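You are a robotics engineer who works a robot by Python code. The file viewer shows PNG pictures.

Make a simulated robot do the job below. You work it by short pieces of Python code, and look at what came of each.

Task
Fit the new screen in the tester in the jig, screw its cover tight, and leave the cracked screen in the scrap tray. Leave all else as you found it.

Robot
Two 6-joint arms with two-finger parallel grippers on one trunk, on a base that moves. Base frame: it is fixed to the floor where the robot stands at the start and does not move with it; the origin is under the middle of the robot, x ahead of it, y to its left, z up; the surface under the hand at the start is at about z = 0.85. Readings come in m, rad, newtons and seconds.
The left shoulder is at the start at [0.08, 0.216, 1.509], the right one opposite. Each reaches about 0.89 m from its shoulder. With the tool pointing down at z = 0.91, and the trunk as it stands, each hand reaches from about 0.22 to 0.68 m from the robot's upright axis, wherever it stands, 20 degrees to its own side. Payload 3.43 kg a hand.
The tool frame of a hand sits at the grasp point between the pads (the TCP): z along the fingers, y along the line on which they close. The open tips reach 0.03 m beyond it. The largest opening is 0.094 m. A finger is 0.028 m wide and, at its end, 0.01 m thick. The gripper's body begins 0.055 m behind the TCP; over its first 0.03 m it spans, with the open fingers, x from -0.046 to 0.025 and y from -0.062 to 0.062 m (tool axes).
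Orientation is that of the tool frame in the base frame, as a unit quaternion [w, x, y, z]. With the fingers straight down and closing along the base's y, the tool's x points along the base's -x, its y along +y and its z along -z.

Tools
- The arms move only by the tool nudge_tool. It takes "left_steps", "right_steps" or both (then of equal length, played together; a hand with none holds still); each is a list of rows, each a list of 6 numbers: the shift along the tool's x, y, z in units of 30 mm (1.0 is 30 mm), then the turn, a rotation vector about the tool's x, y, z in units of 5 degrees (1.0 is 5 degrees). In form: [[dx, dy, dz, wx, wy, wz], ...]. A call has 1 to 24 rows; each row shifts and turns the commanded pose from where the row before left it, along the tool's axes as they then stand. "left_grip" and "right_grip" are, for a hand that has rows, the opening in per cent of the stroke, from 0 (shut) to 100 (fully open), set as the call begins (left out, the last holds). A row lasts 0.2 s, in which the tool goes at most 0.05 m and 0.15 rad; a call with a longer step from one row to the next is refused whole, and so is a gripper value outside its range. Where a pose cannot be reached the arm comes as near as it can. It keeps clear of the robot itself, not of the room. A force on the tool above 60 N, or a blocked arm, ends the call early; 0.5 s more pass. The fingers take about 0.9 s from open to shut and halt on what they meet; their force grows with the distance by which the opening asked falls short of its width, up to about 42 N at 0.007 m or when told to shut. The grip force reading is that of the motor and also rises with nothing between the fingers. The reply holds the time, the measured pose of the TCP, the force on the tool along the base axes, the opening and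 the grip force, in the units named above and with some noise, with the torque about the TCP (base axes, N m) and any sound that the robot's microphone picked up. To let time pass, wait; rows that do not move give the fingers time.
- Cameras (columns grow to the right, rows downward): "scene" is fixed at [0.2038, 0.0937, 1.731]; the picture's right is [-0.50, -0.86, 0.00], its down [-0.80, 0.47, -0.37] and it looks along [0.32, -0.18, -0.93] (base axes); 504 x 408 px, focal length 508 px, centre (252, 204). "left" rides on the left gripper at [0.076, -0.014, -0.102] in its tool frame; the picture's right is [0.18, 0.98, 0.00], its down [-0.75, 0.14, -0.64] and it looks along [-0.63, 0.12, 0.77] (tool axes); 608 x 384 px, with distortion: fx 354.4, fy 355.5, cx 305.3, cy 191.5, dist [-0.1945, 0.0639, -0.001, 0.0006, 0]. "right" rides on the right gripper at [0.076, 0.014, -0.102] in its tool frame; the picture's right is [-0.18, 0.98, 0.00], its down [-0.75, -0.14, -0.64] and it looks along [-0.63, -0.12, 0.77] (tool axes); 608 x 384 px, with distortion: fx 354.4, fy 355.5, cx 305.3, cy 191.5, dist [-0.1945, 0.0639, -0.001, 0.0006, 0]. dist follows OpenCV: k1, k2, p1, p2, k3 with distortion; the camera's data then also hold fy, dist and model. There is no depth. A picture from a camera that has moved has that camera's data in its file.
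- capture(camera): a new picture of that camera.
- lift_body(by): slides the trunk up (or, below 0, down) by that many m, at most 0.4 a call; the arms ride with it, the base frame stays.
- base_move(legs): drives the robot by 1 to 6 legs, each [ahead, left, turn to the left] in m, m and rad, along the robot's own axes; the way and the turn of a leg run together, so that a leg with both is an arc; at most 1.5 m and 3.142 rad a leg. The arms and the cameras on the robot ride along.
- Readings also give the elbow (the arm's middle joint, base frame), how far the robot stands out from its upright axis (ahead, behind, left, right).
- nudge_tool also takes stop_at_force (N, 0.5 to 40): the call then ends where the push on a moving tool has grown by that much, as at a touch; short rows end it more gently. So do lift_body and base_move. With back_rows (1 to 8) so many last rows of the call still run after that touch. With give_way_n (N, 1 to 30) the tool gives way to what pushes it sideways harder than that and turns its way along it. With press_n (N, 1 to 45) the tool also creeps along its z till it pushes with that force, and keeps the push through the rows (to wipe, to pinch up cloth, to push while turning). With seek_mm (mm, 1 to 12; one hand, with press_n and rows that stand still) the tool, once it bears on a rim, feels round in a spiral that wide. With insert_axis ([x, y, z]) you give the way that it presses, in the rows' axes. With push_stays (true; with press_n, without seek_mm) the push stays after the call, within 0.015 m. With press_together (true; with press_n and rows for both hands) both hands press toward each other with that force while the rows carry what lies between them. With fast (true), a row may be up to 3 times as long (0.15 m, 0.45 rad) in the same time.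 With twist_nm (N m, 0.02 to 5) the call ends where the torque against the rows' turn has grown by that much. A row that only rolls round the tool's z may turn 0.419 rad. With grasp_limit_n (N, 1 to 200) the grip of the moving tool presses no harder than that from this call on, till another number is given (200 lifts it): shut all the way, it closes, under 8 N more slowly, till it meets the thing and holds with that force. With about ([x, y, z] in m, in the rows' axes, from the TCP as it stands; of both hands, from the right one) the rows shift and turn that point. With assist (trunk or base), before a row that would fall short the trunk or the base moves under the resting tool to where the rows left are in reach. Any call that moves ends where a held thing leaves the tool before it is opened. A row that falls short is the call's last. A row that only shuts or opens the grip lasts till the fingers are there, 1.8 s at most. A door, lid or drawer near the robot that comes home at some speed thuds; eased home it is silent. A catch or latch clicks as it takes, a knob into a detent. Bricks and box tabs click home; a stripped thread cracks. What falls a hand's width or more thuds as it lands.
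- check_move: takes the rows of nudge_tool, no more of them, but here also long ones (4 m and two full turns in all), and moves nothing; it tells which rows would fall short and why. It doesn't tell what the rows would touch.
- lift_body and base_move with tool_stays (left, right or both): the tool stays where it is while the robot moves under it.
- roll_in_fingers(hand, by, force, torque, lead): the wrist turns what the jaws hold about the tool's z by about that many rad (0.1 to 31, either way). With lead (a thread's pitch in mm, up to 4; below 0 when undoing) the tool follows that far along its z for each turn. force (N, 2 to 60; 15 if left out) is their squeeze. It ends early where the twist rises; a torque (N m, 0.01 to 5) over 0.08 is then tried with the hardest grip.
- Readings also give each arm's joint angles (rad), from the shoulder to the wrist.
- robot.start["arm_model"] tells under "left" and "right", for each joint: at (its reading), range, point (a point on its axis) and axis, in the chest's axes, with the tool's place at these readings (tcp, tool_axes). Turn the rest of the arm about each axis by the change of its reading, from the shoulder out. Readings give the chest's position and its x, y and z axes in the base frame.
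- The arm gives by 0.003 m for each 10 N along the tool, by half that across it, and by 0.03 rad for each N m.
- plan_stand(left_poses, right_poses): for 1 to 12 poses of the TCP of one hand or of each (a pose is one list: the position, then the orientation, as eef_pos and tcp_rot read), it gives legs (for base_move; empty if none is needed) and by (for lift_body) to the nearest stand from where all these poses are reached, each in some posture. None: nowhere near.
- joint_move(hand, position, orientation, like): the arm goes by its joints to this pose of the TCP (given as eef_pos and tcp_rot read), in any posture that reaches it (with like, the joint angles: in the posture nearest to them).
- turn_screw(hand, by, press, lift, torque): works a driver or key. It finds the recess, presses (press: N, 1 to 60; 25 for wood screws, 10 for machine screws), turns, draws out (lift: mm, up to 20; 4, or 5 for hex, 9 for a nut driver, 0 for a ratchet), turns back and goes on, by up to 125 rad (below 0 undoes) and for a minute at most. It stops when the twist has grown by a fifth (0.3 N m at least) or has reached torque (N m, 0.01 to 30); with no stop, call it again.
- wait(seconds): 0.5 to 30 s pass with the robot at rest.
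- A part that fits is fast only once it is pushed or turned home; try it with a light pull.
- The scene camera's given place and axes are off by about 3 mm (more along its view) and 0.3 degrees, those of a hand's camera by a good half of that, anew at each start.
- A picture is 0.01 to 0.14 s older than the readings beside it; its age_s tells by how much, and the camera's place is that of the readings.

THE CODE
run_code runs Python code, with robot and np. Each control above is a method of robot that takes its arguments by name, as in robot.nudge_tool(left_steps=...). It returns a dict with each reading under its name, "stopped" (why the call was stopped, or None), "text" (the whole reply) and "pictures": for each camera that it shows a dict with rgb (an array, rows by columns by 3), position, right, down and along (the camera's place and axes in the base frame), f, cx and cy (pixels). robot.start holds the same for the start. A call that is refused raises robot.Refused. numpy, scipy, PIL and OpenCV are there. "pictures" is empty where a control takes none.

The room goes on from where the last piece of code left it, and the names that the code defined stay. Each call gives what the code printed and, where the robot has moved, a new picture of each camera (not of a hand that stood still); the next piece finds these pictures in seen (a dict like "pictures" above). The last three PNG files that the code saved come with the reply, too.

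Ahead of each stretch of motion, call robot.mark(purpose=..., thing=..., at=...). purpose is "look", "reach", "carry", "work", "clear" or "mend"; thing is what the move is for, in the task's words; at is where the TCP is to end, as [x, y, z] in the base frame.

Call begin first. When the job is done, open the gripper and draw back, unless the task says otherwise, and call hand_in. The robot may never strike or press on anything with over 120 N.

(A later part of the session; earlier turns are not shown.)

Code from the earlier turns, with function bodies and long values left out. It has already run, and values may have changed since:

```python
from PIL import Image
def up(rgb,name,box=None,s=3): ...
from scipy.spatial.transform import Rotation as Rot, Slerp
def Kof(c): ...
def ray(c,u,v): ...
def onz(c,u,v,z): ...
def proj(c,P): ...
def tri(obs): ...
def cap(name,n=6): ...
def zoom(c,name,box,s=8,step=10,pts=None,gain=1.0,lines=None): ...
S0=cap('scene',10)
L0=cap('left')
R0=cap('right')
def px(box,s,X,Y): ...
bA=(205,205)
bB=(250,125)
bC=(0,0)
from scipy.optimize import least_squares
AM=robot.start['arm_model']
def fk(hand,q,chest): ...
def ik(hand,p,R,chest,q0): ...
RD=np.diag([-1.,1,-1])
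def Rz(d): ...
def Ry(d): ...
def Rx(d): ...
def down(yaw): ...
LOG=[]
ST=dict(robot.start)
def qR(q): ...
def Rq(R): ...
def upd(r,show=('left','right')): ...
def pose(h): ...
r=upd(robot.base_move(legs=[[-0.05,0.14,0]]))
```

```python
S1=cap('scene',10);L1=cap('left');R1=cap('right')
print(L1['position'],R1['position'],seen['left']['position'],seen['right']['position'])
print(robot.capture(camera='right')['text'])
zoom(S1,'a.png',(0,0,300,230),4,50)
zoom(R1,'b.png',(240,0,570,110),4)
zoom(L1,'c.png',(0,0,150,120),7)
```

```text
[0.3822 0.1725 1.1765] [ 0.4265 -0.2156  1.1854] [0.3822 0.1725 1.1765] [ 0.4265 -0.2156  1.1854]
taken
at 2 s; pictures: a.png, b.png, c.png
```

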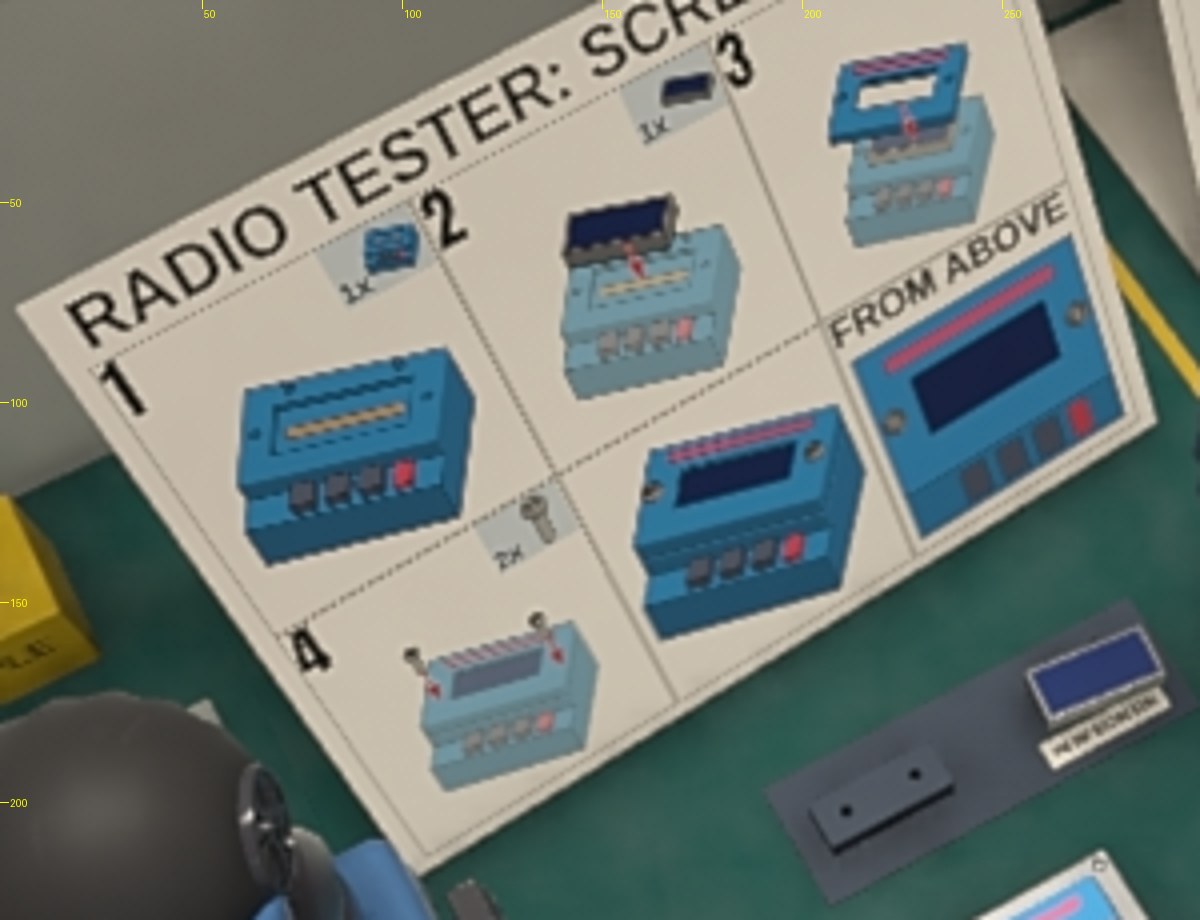

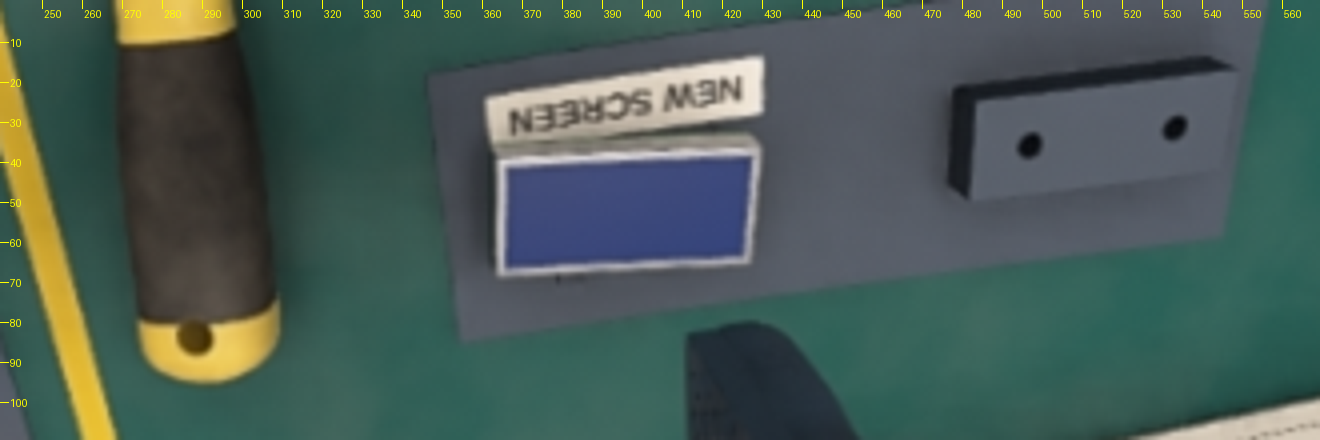

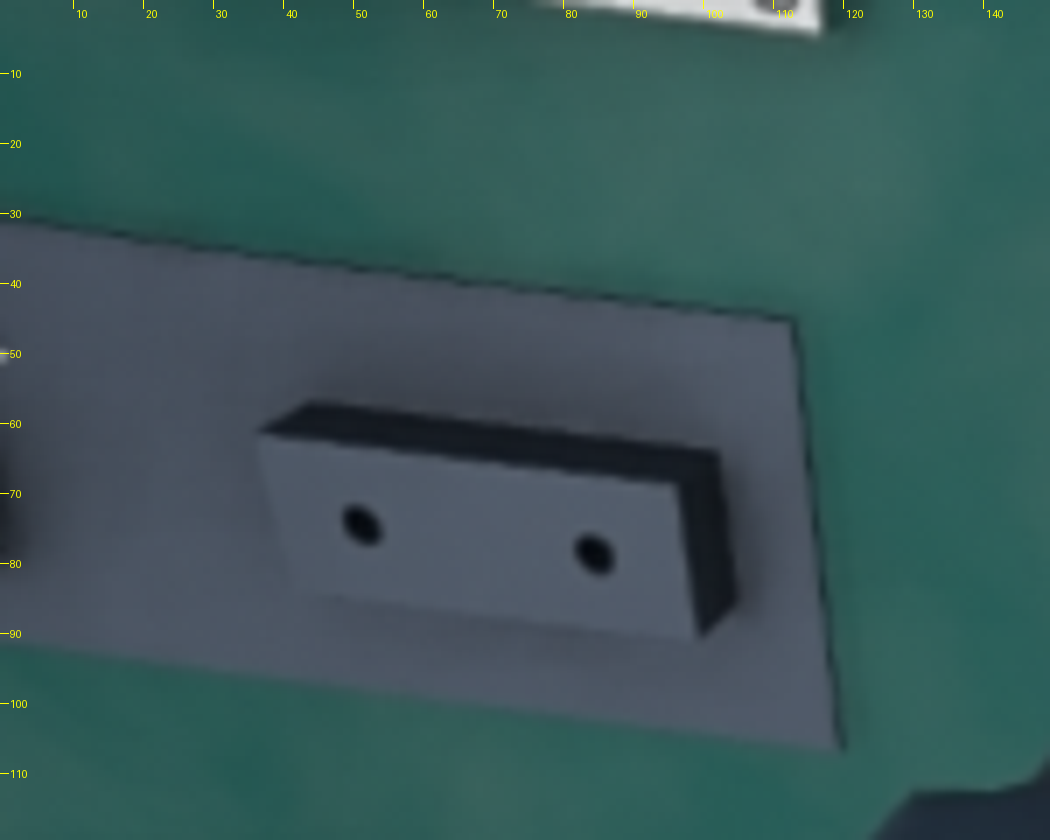

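```python
bR=(240,0)
def blob(c,u,v,r=6,dark=True):
    g=c['rgb'].astype(float).mean(2)
    for it in range(3):
        x0,y0=int(round(u))-r,int(round(v))-r
        w=g[max(y0,0):y0+2*r+1,max(x0,0):x0+2*r+1]
        yy,xx=np.mgrid[max(y0,0):max(y0,0)+w.shape[0],max(x0,0):max(x0,0)+w.shape[1]]
        bg=np.median(np.r_[w[0],w[-1],w[:,0],w[:,-1]])
        m=(bg-w) if dark else (w-bg)
        m=np.clip(m-0.3*m.max(),0,0.4*m.max())
        u,v=(m*xx).sum()/m.sum(),(m*yy).sum()/m.sum()
    return u,v
OBS={}
OBS['holeR']=[(L0,*blob(L0,*px(bC,5,918,211))),(L1,*blob(L1,*px(bC,7,362,525))),(R1,*blob(R1,*px(bR,4,1030,145))),(S1,*blob(S1,*px(bC,4,915,773),3))]
OBS['holeL']=[(L0,*blob(L0,*px(bC,5,1116,239))),(L1,*blob(L1,*px(bC,7,594,554))),(R1,*blob(R1,*px(bR,4,1175,127))),(S1,*blob(S1,*px(bC,4,846,811),3))]
OBS['matFR']=[(R0,*px((380,0),5,566,85)),(L0,*px(bC,5,286,281)),(R1,*px(bR,4,463,343)),(S0,*px(bB,9,287,222))]
OBS['matFL']=[(L0,*px(bC,5,1255,408)),(L1,*px(bC,7,842,750)),(R1,*px(bR,4,1223,235)),(S1,*px(bC,4,765,793))]
OBS['matNL']=[(L0,*px(bC,5,1294,67)),(L1,*px(bC,7,792,321)),(S1,*px(bC,4,830,904))]
OBS['matNR']=[(R1,*px(bR,4,429,75)),(S0,*px(bB,9,451,466))]
OBS['labNL']=[(S0,*px(bB,9,86,556)),(L0,*px(bC,5,626,89)),(R1,*px(bR,4,764,113))]
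OBS['scrFL']=[(S0,*px(bB,9,56,387)),(L0,*px(bC,5,553,267)),(R1,*px(bR,4,751,263))]
OBS['scrFR']=[(S0,*px(bB,9,316,280)),(L0,*px(bC,5,247,199)),(R1,*px(bR,4,497,276))]
OBS['scrNR']=[(S0,*px(bB,9,373,392)),(L0,*px(bC,5,232,47)),(R1,*px(bR,4,498,157))]
OBS['scrNL']=[(S0,*px(bB,9,113,500)),(L0,*px(bC,5,553,118)),(R1,*px(bR,4,761,146))]
OBS['hang']=[(R0,*px((380,0),5,298,18)),(S0,*px(bB,9,605,112)),(R1,*px(bR,4,195,338))]
for k,o in OBS.items():
    p,e=tri(o); oh=[x for x in o if 'dist' in x[0]]
    print(k,p,np.round(np.array(e)*1000,1), (tri(oh)[0],np.round(np.array(tri(oh)[1])*1000,1)) if len(oh)>1 else '')
for a,b in [((137,322),(280,310)),((122,190),(268,190)),((117,110),(256,110)),((117,35),(236,28)),((113,2),(236,2))]:
    A=onz(R1,*px(bR,4,*a),0.867);B=onz(R1,*px(bR,4,*b),0.867);print((A+B)/2,np.linalg.norm(A-B))
print(onz(R1,*px(bR,4,210,383),0.867))
for a in [(149,298),(206,266),(231,310),(172,345)]: print('tray',onz(S1,*a,0.865))
```

```text
holeR [ 0.5396 -0.054   0.8629] [1.6 0.9 0.9 2.6] (array([ 0.5392, -0.0549,  0.8629]), array([1. , 0.2, 0.7]))
holeL [ 0.5396 -0.0179  0.863 ] [1.5 1.1 0.8 2.8] (array([ 0.5391, -0.0189,  0.8631]), array([0.9, 0.3, 0.6]))
matFR [ 0.5742 -0.1907  0.8496] [0.6 1.8 1.6 2.2] (array([ 0.5735, -0.1914,  0.8504]), array([0.5, 1.3, 1.4]))
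matFL [0.5738 0.009  0.8485] [1.4 1.  0.8 2.2] (array([0.5735, 0.0081, 0.8488]), array([1. , 0.4, 0.6]))
matNL [0.5064 0.0101 0.854 ] [2.  0.8 2.3] (array([0.5068, 0.0082, 0.8497]), array([0.5, 0.5]))
matNR [ 0.5107 -0.1914  0.8414] [0.5 0.5] 
labNL [ 0.5287 -0.1139  0.848 ] [2.5 2.2 0.9] (array([ 0.5278, -0.115 ,  0.849 ]), array([0.9, 0.9]))
scrFL [ 0.5579 -0.123   0.8666] [2.1 2.2 0.7] (array([ 0.5569, -0.1238,  0.8672]), array([1.1, 1.1]))
scrFR [ 0.5516 -0.1828  0.8673] [2.1 2.  0.8] (array([ 0.5508, -0.1836,  0.8674]), array([1.1, 1.1]))
scrNR [ 0.5242 -0.1797  0.8664] [1.7 1.6 0.9] (array([ 0.5236, -0.1804,  0.8664]), array([0.9, 0.9]))
scrNL [ 0.5302 -0.1203  0.8661] [1.9 2.1 0.9] (array([ 0.5295, -0.1211,  0.8666]), array([1.2, 1.2]))
hang [ 0.55   -0.2526  0.8788] [1.5 2.  1.5] (array([ 0.5477, -0.2537,  0.8832]), array([0.4, 0.4]))
[ 0.5498 -0.2514  0.867 ] 0.0337755044369483
[ 0.5197 -0.2482  0.867 ] 0.03270321587472153
[ 0.5019 -0.2463  0.867 ] 0.03027396865689031
[ 0.4851 -0.2448  0.867 ] 0.02531935132065721
[ 0.479  -0.2439  0.867 ] 0.025859272272767245
[ 0.5667 -0.2545  0.867 ]
tray [0.4389 0.1604 0.865 ]
tray [0.4393 0.0496 0.865 ]
tray [0.3507 0.0493 0.865 ]
tray [0.3496 0.1617 0.865 ]
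at 2 s; pictures: none, as the robot has not moved
```

```python
from scipy.ndimage import gaussian_filter1d
CMD={h:pose(h) for h in ('left','right')}
def dense(p0,R0,wps,blend=0.02):
    Ps=[np.array(p0,float)]+[np.array(w[0],float) for w in wps];Rs=[R0]+[w[1] for w in wps]
    L=[max(np.linalg.norm(Ps[i+1]-Ps[i]),0.3*Rot.from_matrix(Rs[i+1]@Rs[i].T).magnitude(),1e-6) for i in range(len(wps))]
    s=np.r_[0,np.cumsum(L)];u=np.linspace(0,s[-1],400)
    P=np.stack([np.interp(u,s,np.array(Ps)[:,k]) for k in range(3)],1)
    Q=Slerp(s,Rot.from_matrix(np.array(Rs)))(np.clip(u,0,s[-1])).as_quat()
    for i in range(1,len(Q)):
        if Q[i]@Q[i-1]<0: Q[i]*=-1
    if len(wps)>1 and blend>0:
        sg=min(blend/2/(s[-1]/399),60)
        def sm(A):
            E=np.r_[2*A[0]-A[:0:-1],A,2*A[-1]-A[-2::-1]]
            return gaussian_filter1d(E,sg,axis=0)[399:799]
        P=sm(P);Q=sm(Q)
    return P,Q,s[-1]
def prof(n):
    if n<=2: return np.arange(1,n+1)/n
    k=min(3,n//2);v=np.minimum(np.minimum(np.arange(1,n+1),np.arange(n,0,-1)),k).astype(float)
    return np.cumsum(v)/v.sum()
def mkrows(p0,R0,P,Q,n):
    rows=[];p,R=np.array(p0,float),R0;ps=[]
    for f in prof(n):
        x=f*399;i=min(int(x),398);a=x-i
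        pn=P[i]*(1-a)+P[i+1]*a;Rn=Rot.from_quat(Q[i]*(1-a)+Q[i+1]*a).as_matrix()
        rows.append([float(v) for v in np.r_[R.T@(pn-p)/0.03,np.degrees(Rot.from_matrix(R.T@Rn).as_rotvec())/5]])
        p,R=pn,Rn;ps.append((p,R))
    return rows,ps
def plan(left=None,right=None,v=0.035,n=None,blend=0.02,src='cmd',hold=0):
    D={}
    for h,w in (('left',left),('right',right)):
        if w is not None:
            s=CMD[h] if src=='cmd' else pose(h)
            D[h]=(s,dense(*s,w,blend))
    if n is None:
        Lm=max(d[1][2] for d in D.values());n=1
        while n<24-hold and Lm*np.max(np.diff(np.r_[0,prof(n)]))>v: n+=1
    kw={};end={}
    for h,(s,(P,Q,L)) in D.items():
        rows,ps=mkrows(*s,P,Q,n);kw[h+'_steps']=rows+[[0.]*6]*hold;end[h]=ps
    return kw,end
def go(left=None,right=None,v=0.035,n=None,blend=0.02,src='cmd',hold=0,check=False,**k):
    kw,end=plan(left,right,v,n,blend,src,hold)
    if check:
        print(len(list(kw.values())[0]),'rows;',robot.check_move(**kw)['text']);return end
    r=robot.nudge_tool(**kw,**k);upd(r,tuple(end))
    for h in end:
        CMD[h]=end[h][-1]
        p,R=pose(h);print('  err',h,np.round((p-CMD[h][0])*1000,1),np.round(np.degrees(Rot.from_matrix(R@CMD[h][1].T).as_rotvec()),2))
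        if r['stopped'] or 'press_n' in k or 'give_way_n' in k: CMD[h]=pose(h)
    return r
def grip(h,mm,n=1,**k):
    return upd(robot.nudge_tool(**{h+'_steps':[[0.]*6]*n,h+'_grip':mm/0.94},**k),(h,))
G=lambda mm: mm/0.94
DRV_P=np.array([0.483,-0.2440,0.885]);DRV_R=down(-6.5)
a=dict(left=[((0.40,0.02,1.085),down(-45))],right=[(DRV_P+[0,0,0.07],DRV_R),(DRV_P,DRV_R)])
go(**a,check=True)
robot.mark(purpose='reach',thing='screwdriver',at=DRV_P.tolist())
r=go(**a,right_grip=G(58),v=0.03)
```

```text
9 rows; every row is in reach
t 4.2 stopped: None
  left [0.4007, 0.0233, 1.086] rot [  0.12   0.   -44.77] F [-0.1, -0.5, 0.7] T [-0.01, -0.01, -0.01] w 0.0939 g 0.1 q [-0.735, 0.449, 0.0, 1.532, 0.0, -1.983, -0.049]
  right [0.4836, -0.2414, 0.8869] rot [-0.23  0.   -6.42] F [0.0, 0.6, 0.4] T [0.01, 0.0, 0.01] w 0.0578 g 0.1 q [0.349, 0.408, 0.0, 0.963, -0.003, -1.37, -0.236]
  > left joints allow a turn about the tool's z of: [2.967, -2.967]
  > right joints allow a turn about the tool's z of: [3.142, -2.618]
  err left [0.7 3.3 1. ] [ 0.11 -0.04  0.23]
  err right [0.6 2.6 1.9] [-0.23  0.01  0.08]
at 4 s; pictures: scene, right, left
```

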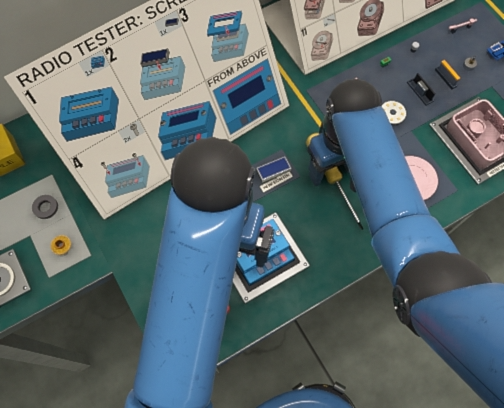

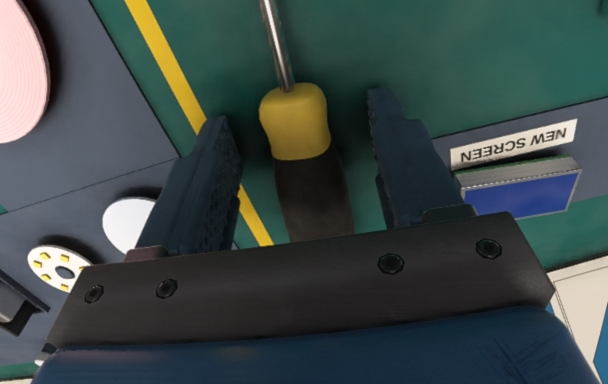

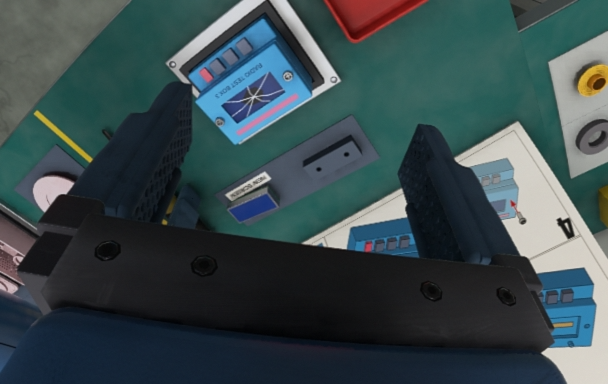

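```python
CMD={h:pose(h) for h in ('left','right')}
L2=cap('left');R2=cap('right');ST2=dict(ST)
print(ST['chest position'],ST['chest axes'])
for h,c in (('left',L2),('right',R2)):
    p,R=pose(h); print(R.T@(c['position']-p),R.T@c['right'],R.T@c['along'])
p,R=pose('right')
ax=[p+R@np.array([x,0,0.02]) for x in np.linspace(-0.03,0.06,10)]
zoom(R2,'a.png',(190,0,430,250),4,20,pts=proj(R2,ax))
zoom(L2,'b.png',(160,0,345,150),6)
zoom(R2,'c.png',(440,110,600,230),7)
```

```text
[-0.0501, 0.1395, 1.5084] [[1.0, 0.0004, -0.0002], [-0.0004, 1.0, 0.0001], [0.0002, -0.0001, 1.0]]
[ 0.0759 -0.0153 -0.1017] [0.1827 0.9831 0.0005] [-0.6302  0.1167  0.7676]
[ 0.0763  0.0145 -0.1027] [-0.1839  0.9829 -0.0008] [-0.6307 -0.1173  0.7671]
at 4 s; pictures: a.png, b.png, c.png
```

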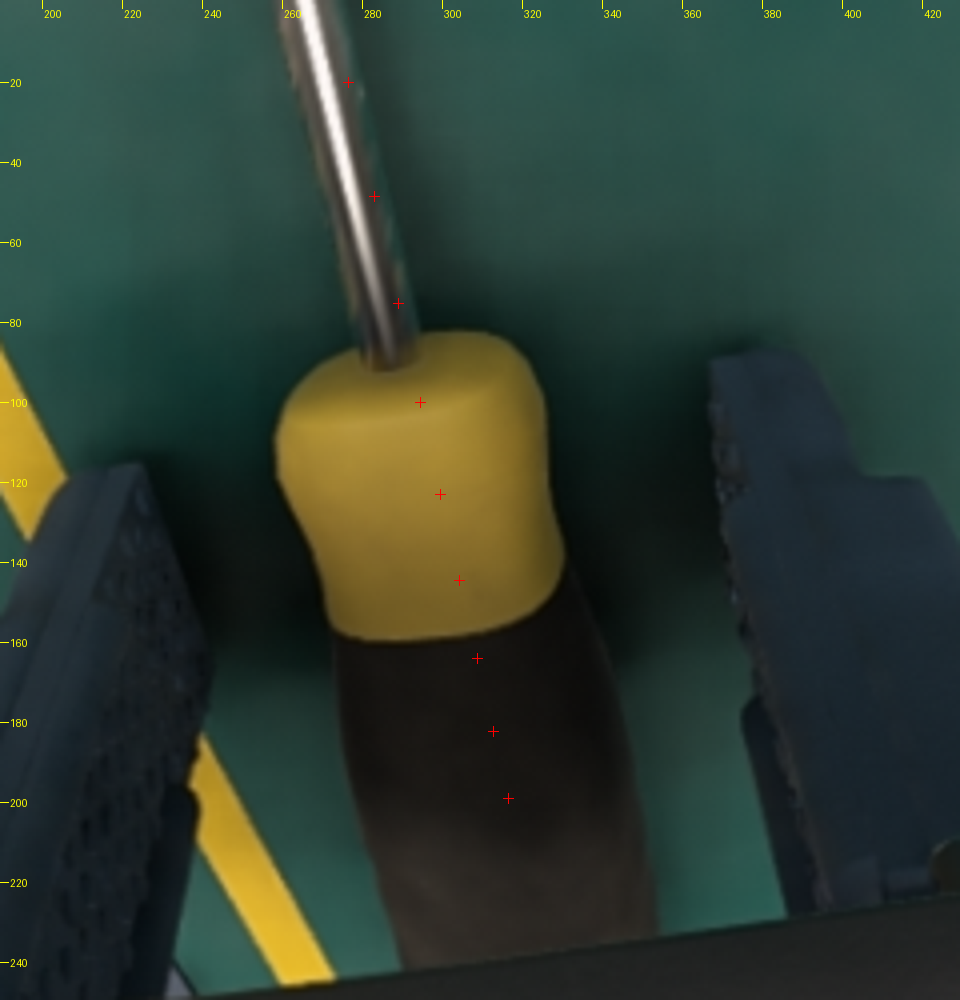

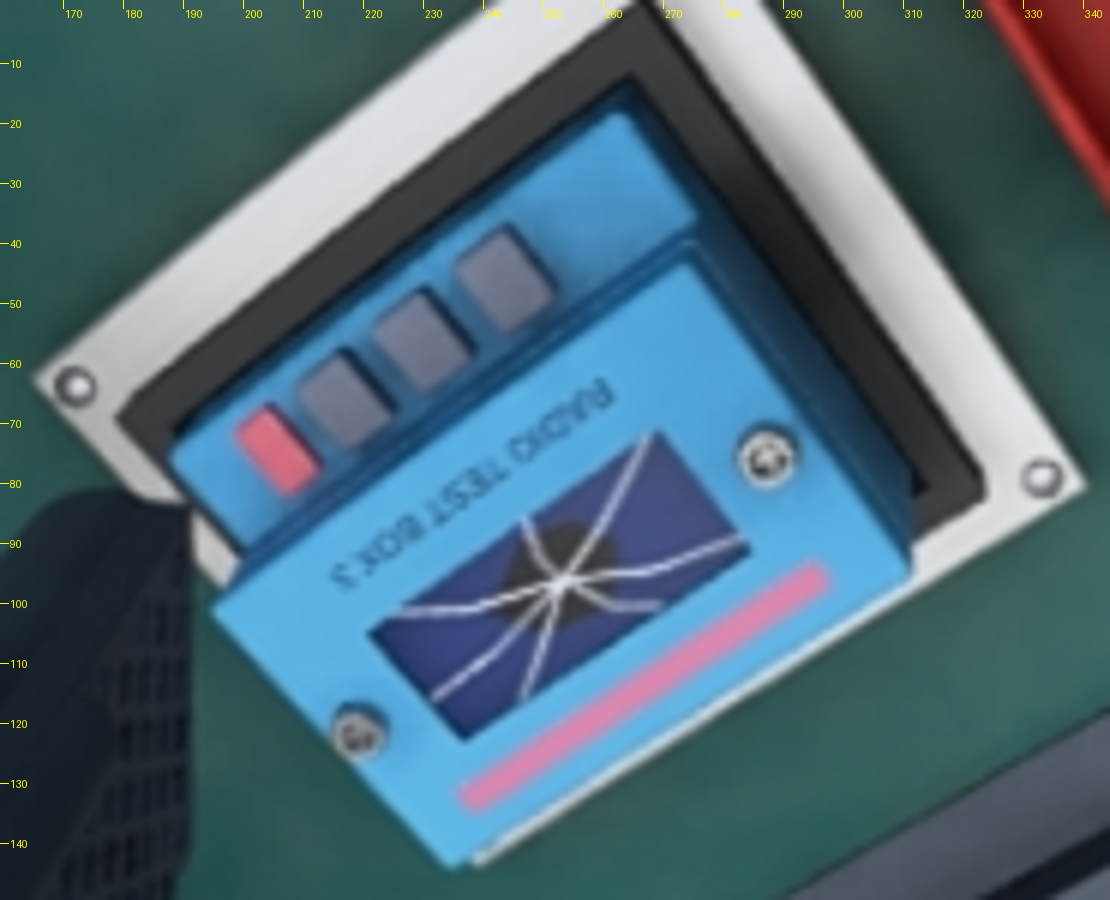

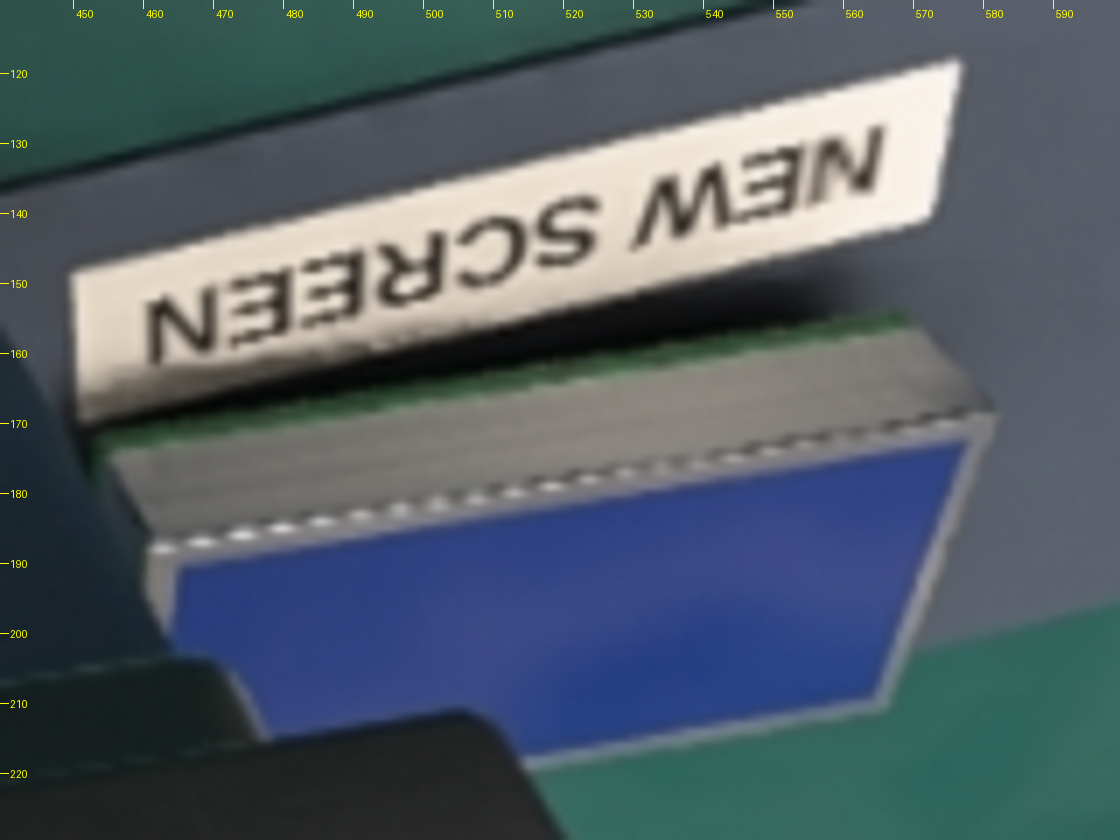

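```python
bL=(160,0)
OBS['covFL']=[(S0,*px(bA,10,232,388)),(L2,*px(bL,6,913,573))]
OBS['covFR']=[(S0,*px(bA,10,680,138)),(L2,*px(bL,6,452,871))]
OBS['covNR']=[(S0,*px(bA,10,846,405)),(L2,*px(bL,6,210,609))]
OBS['covNL']=[(S0,*px(bA,10,390,662)),(L2,*px(bL,6,686,258))]
OBS['scwL']=[(S0,*px(bA,10,340,495)),(L2,*px(bL,6,767,459))]
OBS['scwR']=[(S0,*px(bA,10,731,277)),(L2,*px(bL,6,357,735))]
OBS['jigFL']=[(S0,*px(bA,10,78,420)),(L2,*px(bL,6,1089,486))]
OBS['jigNR']=[(S0,*px(bA,10,1049,603)),(L2,*px(bL,6,30,381))]
for k in ['covFL','covFR','covNR','covNL','scwL','scwR','jigFL','jigNR']:
    o=OBS[k];print(k,tri(o)[0],[ (onz(*o[0],z)[:2],onz(*o[1],z)[:2]) for z in ((0.89,0.90) if 'jig' not in k else (0.854,))])
CH=np.array([-0.0501,0.1395,1.5084])
HP=np.array([0.46,-0.09])   # driver axis at handover
RH=Rz(45)@Ry(-90)@RD
print(RH)
zR=1.04
pR=np.r_[HP,zR]-0.018*RH[:,2]
kw,end=plan(right=[(DRV_P+[0,0,0.09],DRV_R),((0.465,-0.19,1.04),Rz(25)@Ry(-40)@RD),(pR,RH)],left=[((*HP,1.17),down(-45))],blend=0.06)
for h in end:
    q=ST[h+'_joint angles']
    for p,R in end[h]:
        q,e,m=ik(h,p,R,CH,q);print(h,p,np.round(q,2),round(m,2),p+R@[0.126,0,0.018] if h=='right' else '')
print(robot.check_move(**kw)['text'])
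```

```text
covFL [0.439  0.0028 0.9231] [(array([ 0.4491, -0.0006]), array([ 0.4514, -0.0054])), (array([0.4462, 0.0005]), array([ 0.4475, -0.003 ]))]
covFR [ 0.444  -0.0867  0.9099] [(array([ 0.4495, -0.0912]), array([ 0.452 , -0.0976])), (array([ 0.4466, -0.089 ]), array([ 0.4481, -0.0921]))]
covNR [ 0.3894 -0.0865  0.9095] [(array([ 0.3931, -0.0907]), array([ 0.3938, -0.0973])), (array([ 0.3909, -0.0885]), array([ 0.3919, -0.0918]))]
covNL [0.3863 0.0036 0.9246] [(array([ 0.3934, -0.0001]), array([ 0.3938, -0.0048])), (array([0.3911, 0.001 ]), array([ 0.3918, -0.0025]))]
scwL [ 0.4128 -0.0026  0.9291] [(array([ 0.4231, -0.0072]), array([ 0.4243, -0.0129])), (array([ 0.4205, -0.006 ]), array([ 0.4213, -0.0103]))]
scwR [ 0.4167 -0.0804  0.9142] [(array([ 0.423 , -0.0856]), array([ 0.4238, -0.0933])), (array([ 0.4204, -0.0834]), array([ 0.4208, -0.088 ]))]
jigFL [0.4618 0.0226 0.873 ] [(array([0.4683, 0.0222]), array([0.4685, 0.0187]))]
jigNR [ 0.3517 -0.1094  0.8597] [(array([ 0.352 , -0.1104]), array([ 0.3527, -0.1128]))]
[[-0.     -0.7071  0.7071]
 [-0.      0.7071  0.7071]
 [-1.      0.     -0.    ]]
left [0.4017 0.0213 1.0875] [-0.73  0.46  0.    1.52 -0.   -1.98 -0.05] 0.03 
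left [0.4038 0.0173 1.0904] [-0.74  0.47  0.    1.51 -0.   -1.98 -0.05] 0.03 
left [0.4069 0.0114 1.0948] [-0.74  0.49  0.    1.49 -0.   -1.98 -0.04] 0.03 
left [0.4101 0.0054 1.0993] [-0.74  0.52  0.    1.46 -0.   -1.98 -0.04] 0.03 
left [ 0.4132 -0.0006  1.1037] [-0.75  0.54  0.    1.44 -0.   -1.98 -0.03] 0.03 
left [ 0.4163 -0.0065  1.1081] [-0.75  0.56  0.    1.42 -0.   -1.98 -0.03] 0.03 
left [ 0.4194 -0.0125  1.1125] [-0.76  0.58  0.    1.4  -0.   -1.98 -0.03] 0.03 
left [ 0.4225 -0.0184  1.1169] [-0.76  0.6   0.    1.37 -0.   -1.98 -0.02] 0.03 
left [ 0.4257 -0.0244  1.1214] [-0.76  0.62  0.    1.35 -0.   -1.97 -0.02] 0.03 
left [ 0.4288 -0.0304  1.1258] [-0.77  0.65  0.    1.32 -0.   -1.97 -0.02] 0.04 
left [ 0.4319 -0.0363  1.1302] [-0.77  0.67  0.    1.29 -0.   -1.97 -0.01] 0.04 
left [ 0.435  -0.0423  1.1346] [-0.78  0.69  0.    1.27 -0.   -1.96 -0.01] 0.05 
left [ 0.4382 -0.0483  1.1391] [-0.78  0.72  0.    1.24 -0.   -1.95 -0.  ] 0.05 
left [ 0.4413 -0.0542  1.1435] [-0.78  0.74  0.    1.21 -0.   -1.95 -0.  ] 0.06 
left [ 0.4444 -0.0602  1.1479] [-0.79  0.76  0.    1.18 -0.   -1.94  0.  ] 0.07 
left [ 0.4475 -0.0661  1.1523] [-0.79  0.79  0.    1.14 -0.   -1.93  0.  ] 0.07 
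left [ 0.4506 -0.0721  1.1567] [-0.79  0.81  0.    1.11 -0.   -1.92  0.01] 0.08 
left [ 0.4538 -0.0781  1.1612] [-0.8   0.84  0.    1.07 -0.   -1.91  0.01] 0.09 
left [ 0.4569 -0.084   1.1656] [-0.8   0.87  0.    1.03  0.   -1.9   0.01] 0.11 
left [ 0.459  -0.088   1.1685] [-0.8   0.89  0.    1.01  0.   -1.89  0.02] 0.11 
left [ 0.46 -0.09  1.17] [-0.8   0.9   0.    0.99  0.   -1.89  0.02] 0.12 
right [ 0.4835 -0.2417  0.898 ] [ 0.35  0.4   0.    1.01 -0.   -1.41 -0.24] 0.59 [ 0.3583 -0.2277  0.8799]
right [ 0.4833 -0.2423  0.9199] [ 0.35  0.38  0.    1.11 -0.   -1.49 -0.24] 0.51 [ 0.3582 -0.2283  0.9018]
right [ 0.4829 -0.2424  0.9504] [ 0.35  0.36  0.    1.24  0.   -1.59 -0.25] 0.42 [ 0.3578 -0.2292  0.931 ]
right [ 0.4818 -0.24    0.9727] [ 0.36  0.33  0.    1.36  0.03 -1.64 -0.28] 0.36 [ 0.3572 -0.2302  0.9486]
right [ 0.4799 -0.2346  0.9855] [ 0.37  0.28  0.    1.46  0.07 -1.64 -0.34] 0.37 [ 0.357  -0.2312  0.9525]
right [ 0.4777 -0.228   0.9943] [ 0.38  0.23  0.    1.55  0.12 -1.61 -0.41] 0.4 [ 0.358  -0.2319  0.9509]
right [ 0.4754 -0.2212  1.0025] [ 0.39  0.18  0.    1.63  0.18 -1.57 -0.48] 0.43 [ 0.3605 -0.2322  0.9487]
right [ 0.4731 -0.2144  1.0107] [ 0.41  0.14  0.    1.69  0.25 -1.53 -0.56] 0.47 [ 0.3644 -0.232   0.9469]
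right [ 0.4708 -0.2075  1.0189] [ 0.43  0.1   0.    1.74  0.33 -1.49 -0.65] 0.51 [ 0.3695 -0.2312  0.9455]
right [ 0.4686 -0.2007  1.027 ] [ 0.45  0.06  0.    1.78  0.41 -1.46 -0.74] 0.55 [ 0.3759 -0.2296  0.9447]
right [ 0.4663 -0.1934  1.0341] [ 0.48  0.03  0.    1.81  0.5  -1.42 -0.83] 0.59 [ 0.3831 -0.2261  0.9435]
right [ 0.4641 -0.185   1.0385] [ 0.5   0.    0.    1.82  0.61 -1.38 -0.93] 0.63 [ 0.391  -0.2185  0.9399]
right [ 0.462  -0.1752  1.0398] [ 0.53 -0.03  0.    1.81  0.73 -1.34 -1.02] 0.67 [ 0.399  -0.2063  0.9337]
right [ 0.4599 -0.1649  1.04  ] [ 0.55 -0.05  0.    1.78  0.85 -1.3  -1.12] 0.7 [ 0.4074 -0.1918  0.9272]
right [ 0.4578 -0.1545  1.04  ] [ 0.57 -0.06  0.    1.74  0.99 -1.28 -1.22] 0.73 [ 0.4161 -0.1764  0.9217]
right [ 0.4557 -0.1442  1.04  ] [ 0.58 -0.08  0.    1.69  1.12 -1.27 -1.34] 0.74 [ 0.4251 -0.1602  0.9175]
right [ 0.4536 -0.1338  1.04  ] [ 0.58 -0.08  0.    1.63  1.25 -1.27 -1.45] 0.74 [ 0.434  -0.1434  0.9146]
right [ 0.4515 -0.1235  1.04  ] [ 0.58 -0.07  0.    1.56  1.38 -1.28 -1.57] 0.72 [ 0.4429 -0.1261  0.913 ]
right [ 0.4494 -0.1131  1.04  ] [ 0.58 -0.06  0.    1.49  1.5  -1.31 -1.68] 0.69 [ 0.4516 -0.1082  0.9128]
right [ 0.448  -0.1062  1.04  ] [ 0.57 -0.05  0.    1.43  1.58 -1.34 -1.76] 0.67 [ 0.4573 -0.0961  0.9135]
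right [ 0.4473 -0.1027  1.04  ] [ 0.56 -0.05  0.    1.4   1.62 -1.35 -1.79] 0.65 [ 0.46  -0.09   0.914]
every row is in reach
at 4 s; pictures: scene
```

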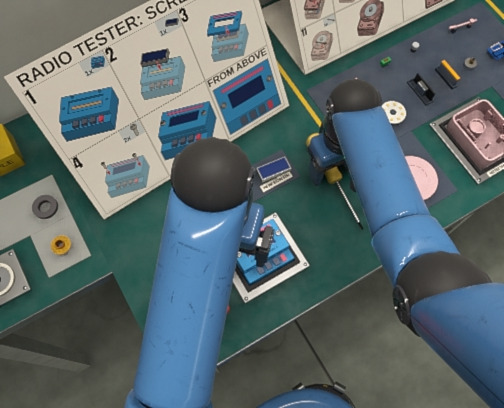

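```python
p,R=CMD['right']
r=go(right=[(p+[0,-0.0015,-0.002],R)],n=1,hold=4,right_grip=0)
DRV_G=pose('right');DRV_CMD=CMD['right']
HP=np.array([0.48,-0.07]);zR=1.05
pR=np.r_[HP,zR]-0.018*RH[:,2]
if 0.02<r['right_gripper_width']<0.036:
    MID=((0.49,-0.185,1.045),Rz(22)@Ry(-40)@RD)
    a=dict(right=[(DRV_CMD[0]+[0,0,0.07],DRV_CMD[1]),MID,(pR,RH)],left=[((*HP,1.18),down(-45))],blend=0.06)
    go(**a,check=True)
    robot.mark(purpose='carry',thing='screwdriver',at=pR.tolist())
    r=go(**a,left_grip=G(56))
```

```text
t 5.2 stopped: None
  right [0.4836, -0.2416, 0.8844] rot [-0.23  0.   -6.42] F [0.3, 0.4, 0.7] T [0.05, -0.01, 0.01] w 0.0283 g 41.7 q [0.351, 0.412, 0.0, 0.949, -0.003, -1.363, -0.237]
  > left_mean force: [-0.05, -0.16, 0.02]
  > right_mean force: [0.17, 0.08, 0.3]
  > right joints allow a turn about the tool's z of: [3.142, -2.618]
  err right [ 0.   1.3 -0.5] [0. 0. 0.]
20 rows; every row is in reach
t 9.7 stopped: None
  left [0.4783, -0.0716, 1.1804] rot [ -0.35  -0.24 -45.03] F [-0.4, 0.3, -0.5] T [-0.02, 0.01, 0.03] w 0.0558 g 0.2 q [-0.759, 0.894, 0.0, 1.03, 0.007, -1.916, -0.028]
  right [0.4659, -0.0839, 1.0495] rot [ 34.96 -85.12  35.22] F [0.4, 0.2, -1.1] T [-0.01, 0.01, -0.02] w 0.0283 g 41.6 q [0.48, -0.042, 0.0, 1.428, 1.632, -1.267, -1.768]
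  > left joints allow a turn about the tool's z of: [2.967, -2.967]
  > right joints allow a turn about the tool's z of: [4.712, -1.222]
  err left [-1.7 -1.6  0.4] [-0.41 -0.08 -0.03]
  err right [-1.4 -1.2 -0.5] [-0.09 -0.21 -0.13]
at 10 s; pictures: scene, right, left
```

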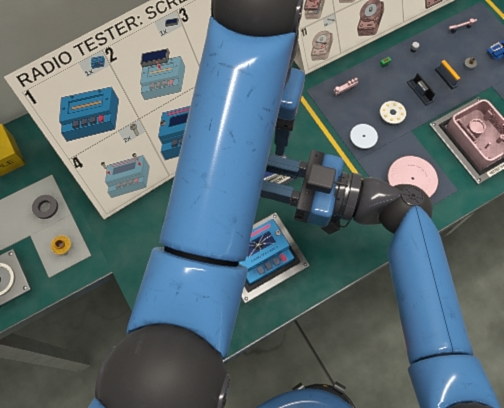

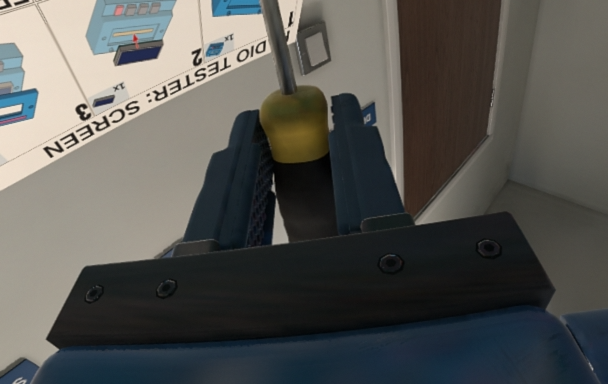

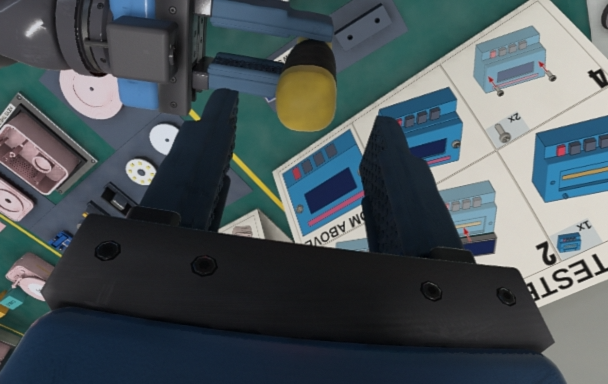

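```python
L3=cap('left');R3=cap('right');ST3=dict(ST)
pr,Rr=pose('right');pl,Rl=pose('left')
ax=[pr+Rr@np.array([x,0,0.018]) for x in (-0.083,-0.065,-0.03,0,0.023,0.06,0.09,0.126)]
zoom(L3,'a.png',(240,0,380,140),7,10,pts=proj(L3,ax),gain=1.5)
zoom(R3,'b.png',(190,0,430,250),4,20,pts=proj(R3,ax),gain=1.4)
print(proj(L3,ax))
for h,c in (('left',L3),('right',R3)):
    p,R=pose(h); print(R.T@(c['position']-p),R.T@c['right'],R.T@c['along'])
print(ST['chest position'],ST['chest axes'])
```

```text
[[307.8807 112.6719]
 [307.9786  96.1926]
 [308.1268  70.9911]
 [308.2231  54.4956]
 [308.2834  44.1189]
 [308.3626  30.4577]
 [308.4147  21.4485]
 [308.4667  12.4497]]
[ 0.0763 -0.0142 -0.101 ] [0.1812 0.9834 0.0027] [-0.6325  0.1144  0.7661]
[ 0.0755  0.0144 -0.1006] [-0.1859  0.9825  0.0039] [-0.6313 -0.1225  0.7658]
[-0.0498, 0.1391, 1.5084] [[1.0, 0.0004, -0.0004], [-0.0004, 1.0, 0.0004], [0.0004, -0.0004, 1.0]]
at 10 s; pictures: a.png, b.png
```

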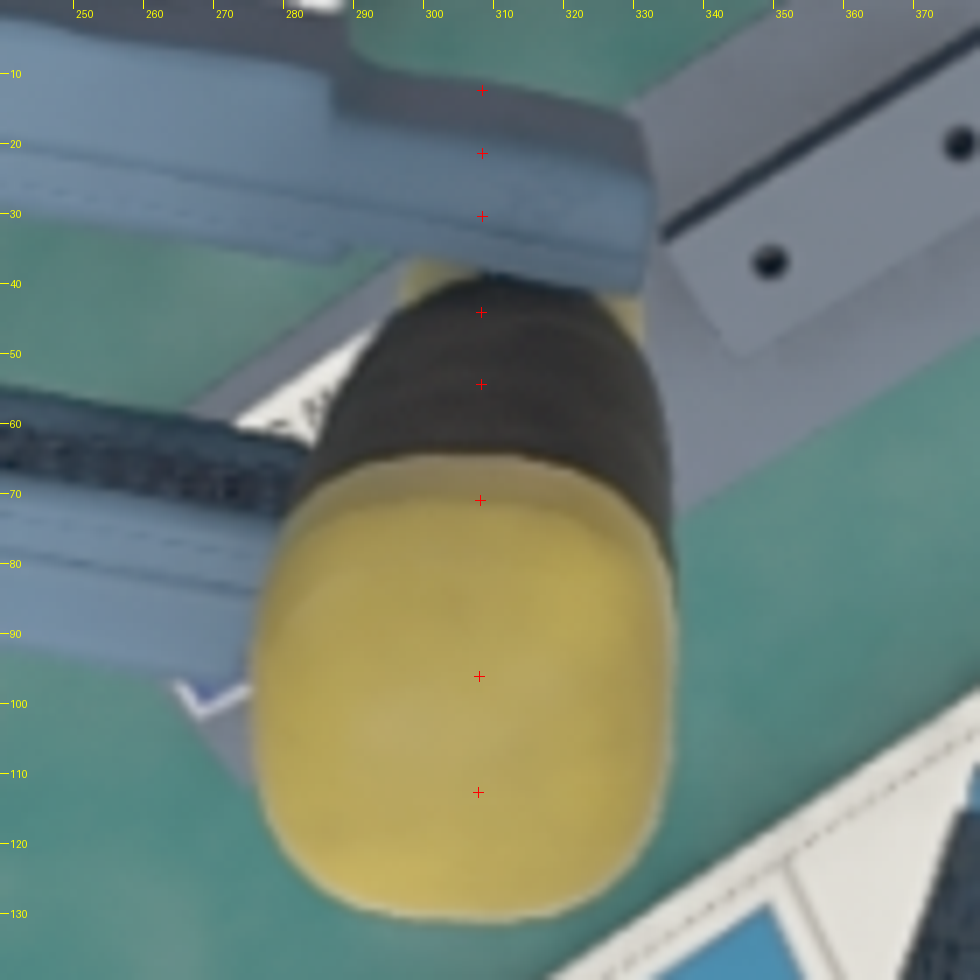

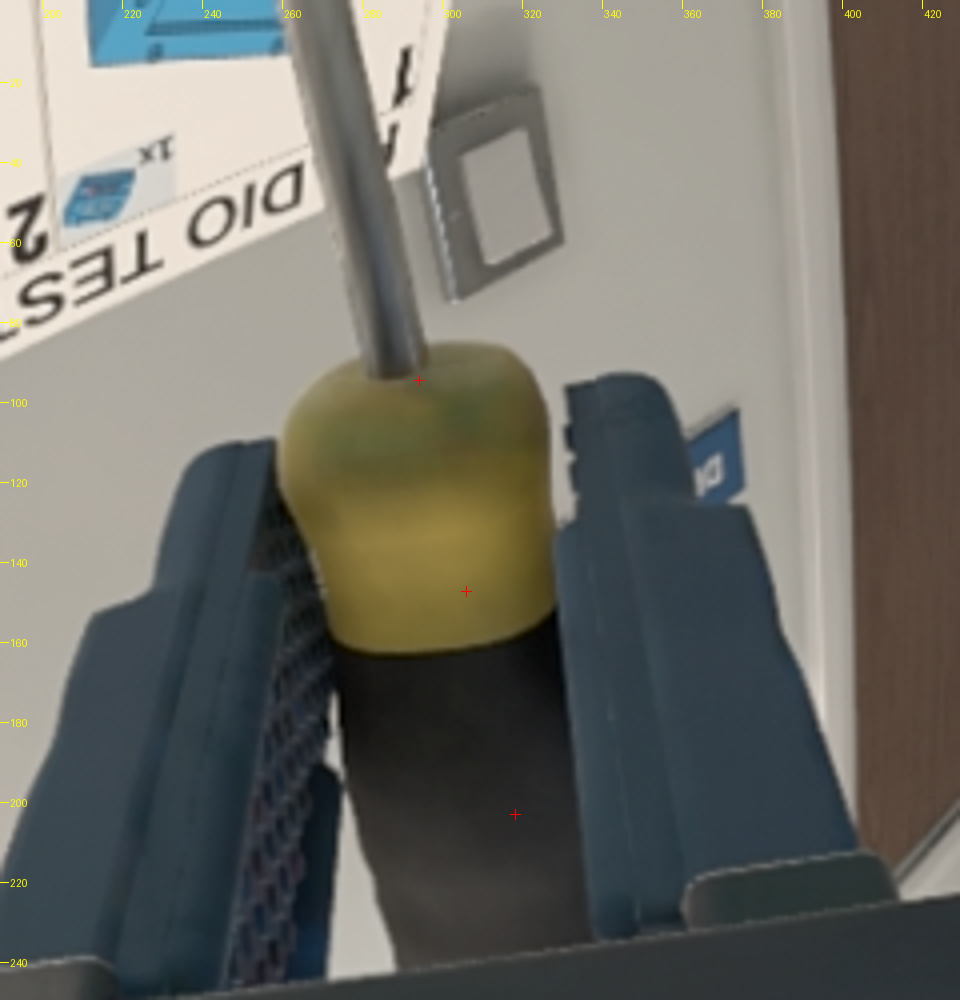

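```python
def mosaic(items,name,s=10,r=14,cols=4,gain=1.6):
    W=(2*r+1)*s;n=len(items);rows=(n+cols-1)//cols
    M=Image.new('RGB',(cols*(W+4),rows*(W+4)))
    for i,(c,u,v) in enumerate(items):
        x0,y0=int(round(u))-r,int(round(v))-r
        zoom(c,'/tmp/_t.bmp',(x0,y0,x0+2*r+1,y0+2*r+1),s,5 if s>=8 else 10,pts=[(u,v)],gain=gain)
        M.paste(Image.open('/tmp/_t.bmp'),((i%cols)*(W+4),(i//cols)*(W+4)))
    M.save(name)
mosaic([(R0,186,124),(R0,411,83),(R2,225,115),(R2,367,89),(R3,258,109),(R3,331,95.5),(L0,191,84),(L0,418,125),(L3,238,91),(L3,378,116)],'a.png')
```

```text
at 10 s; pictures: a.png
```

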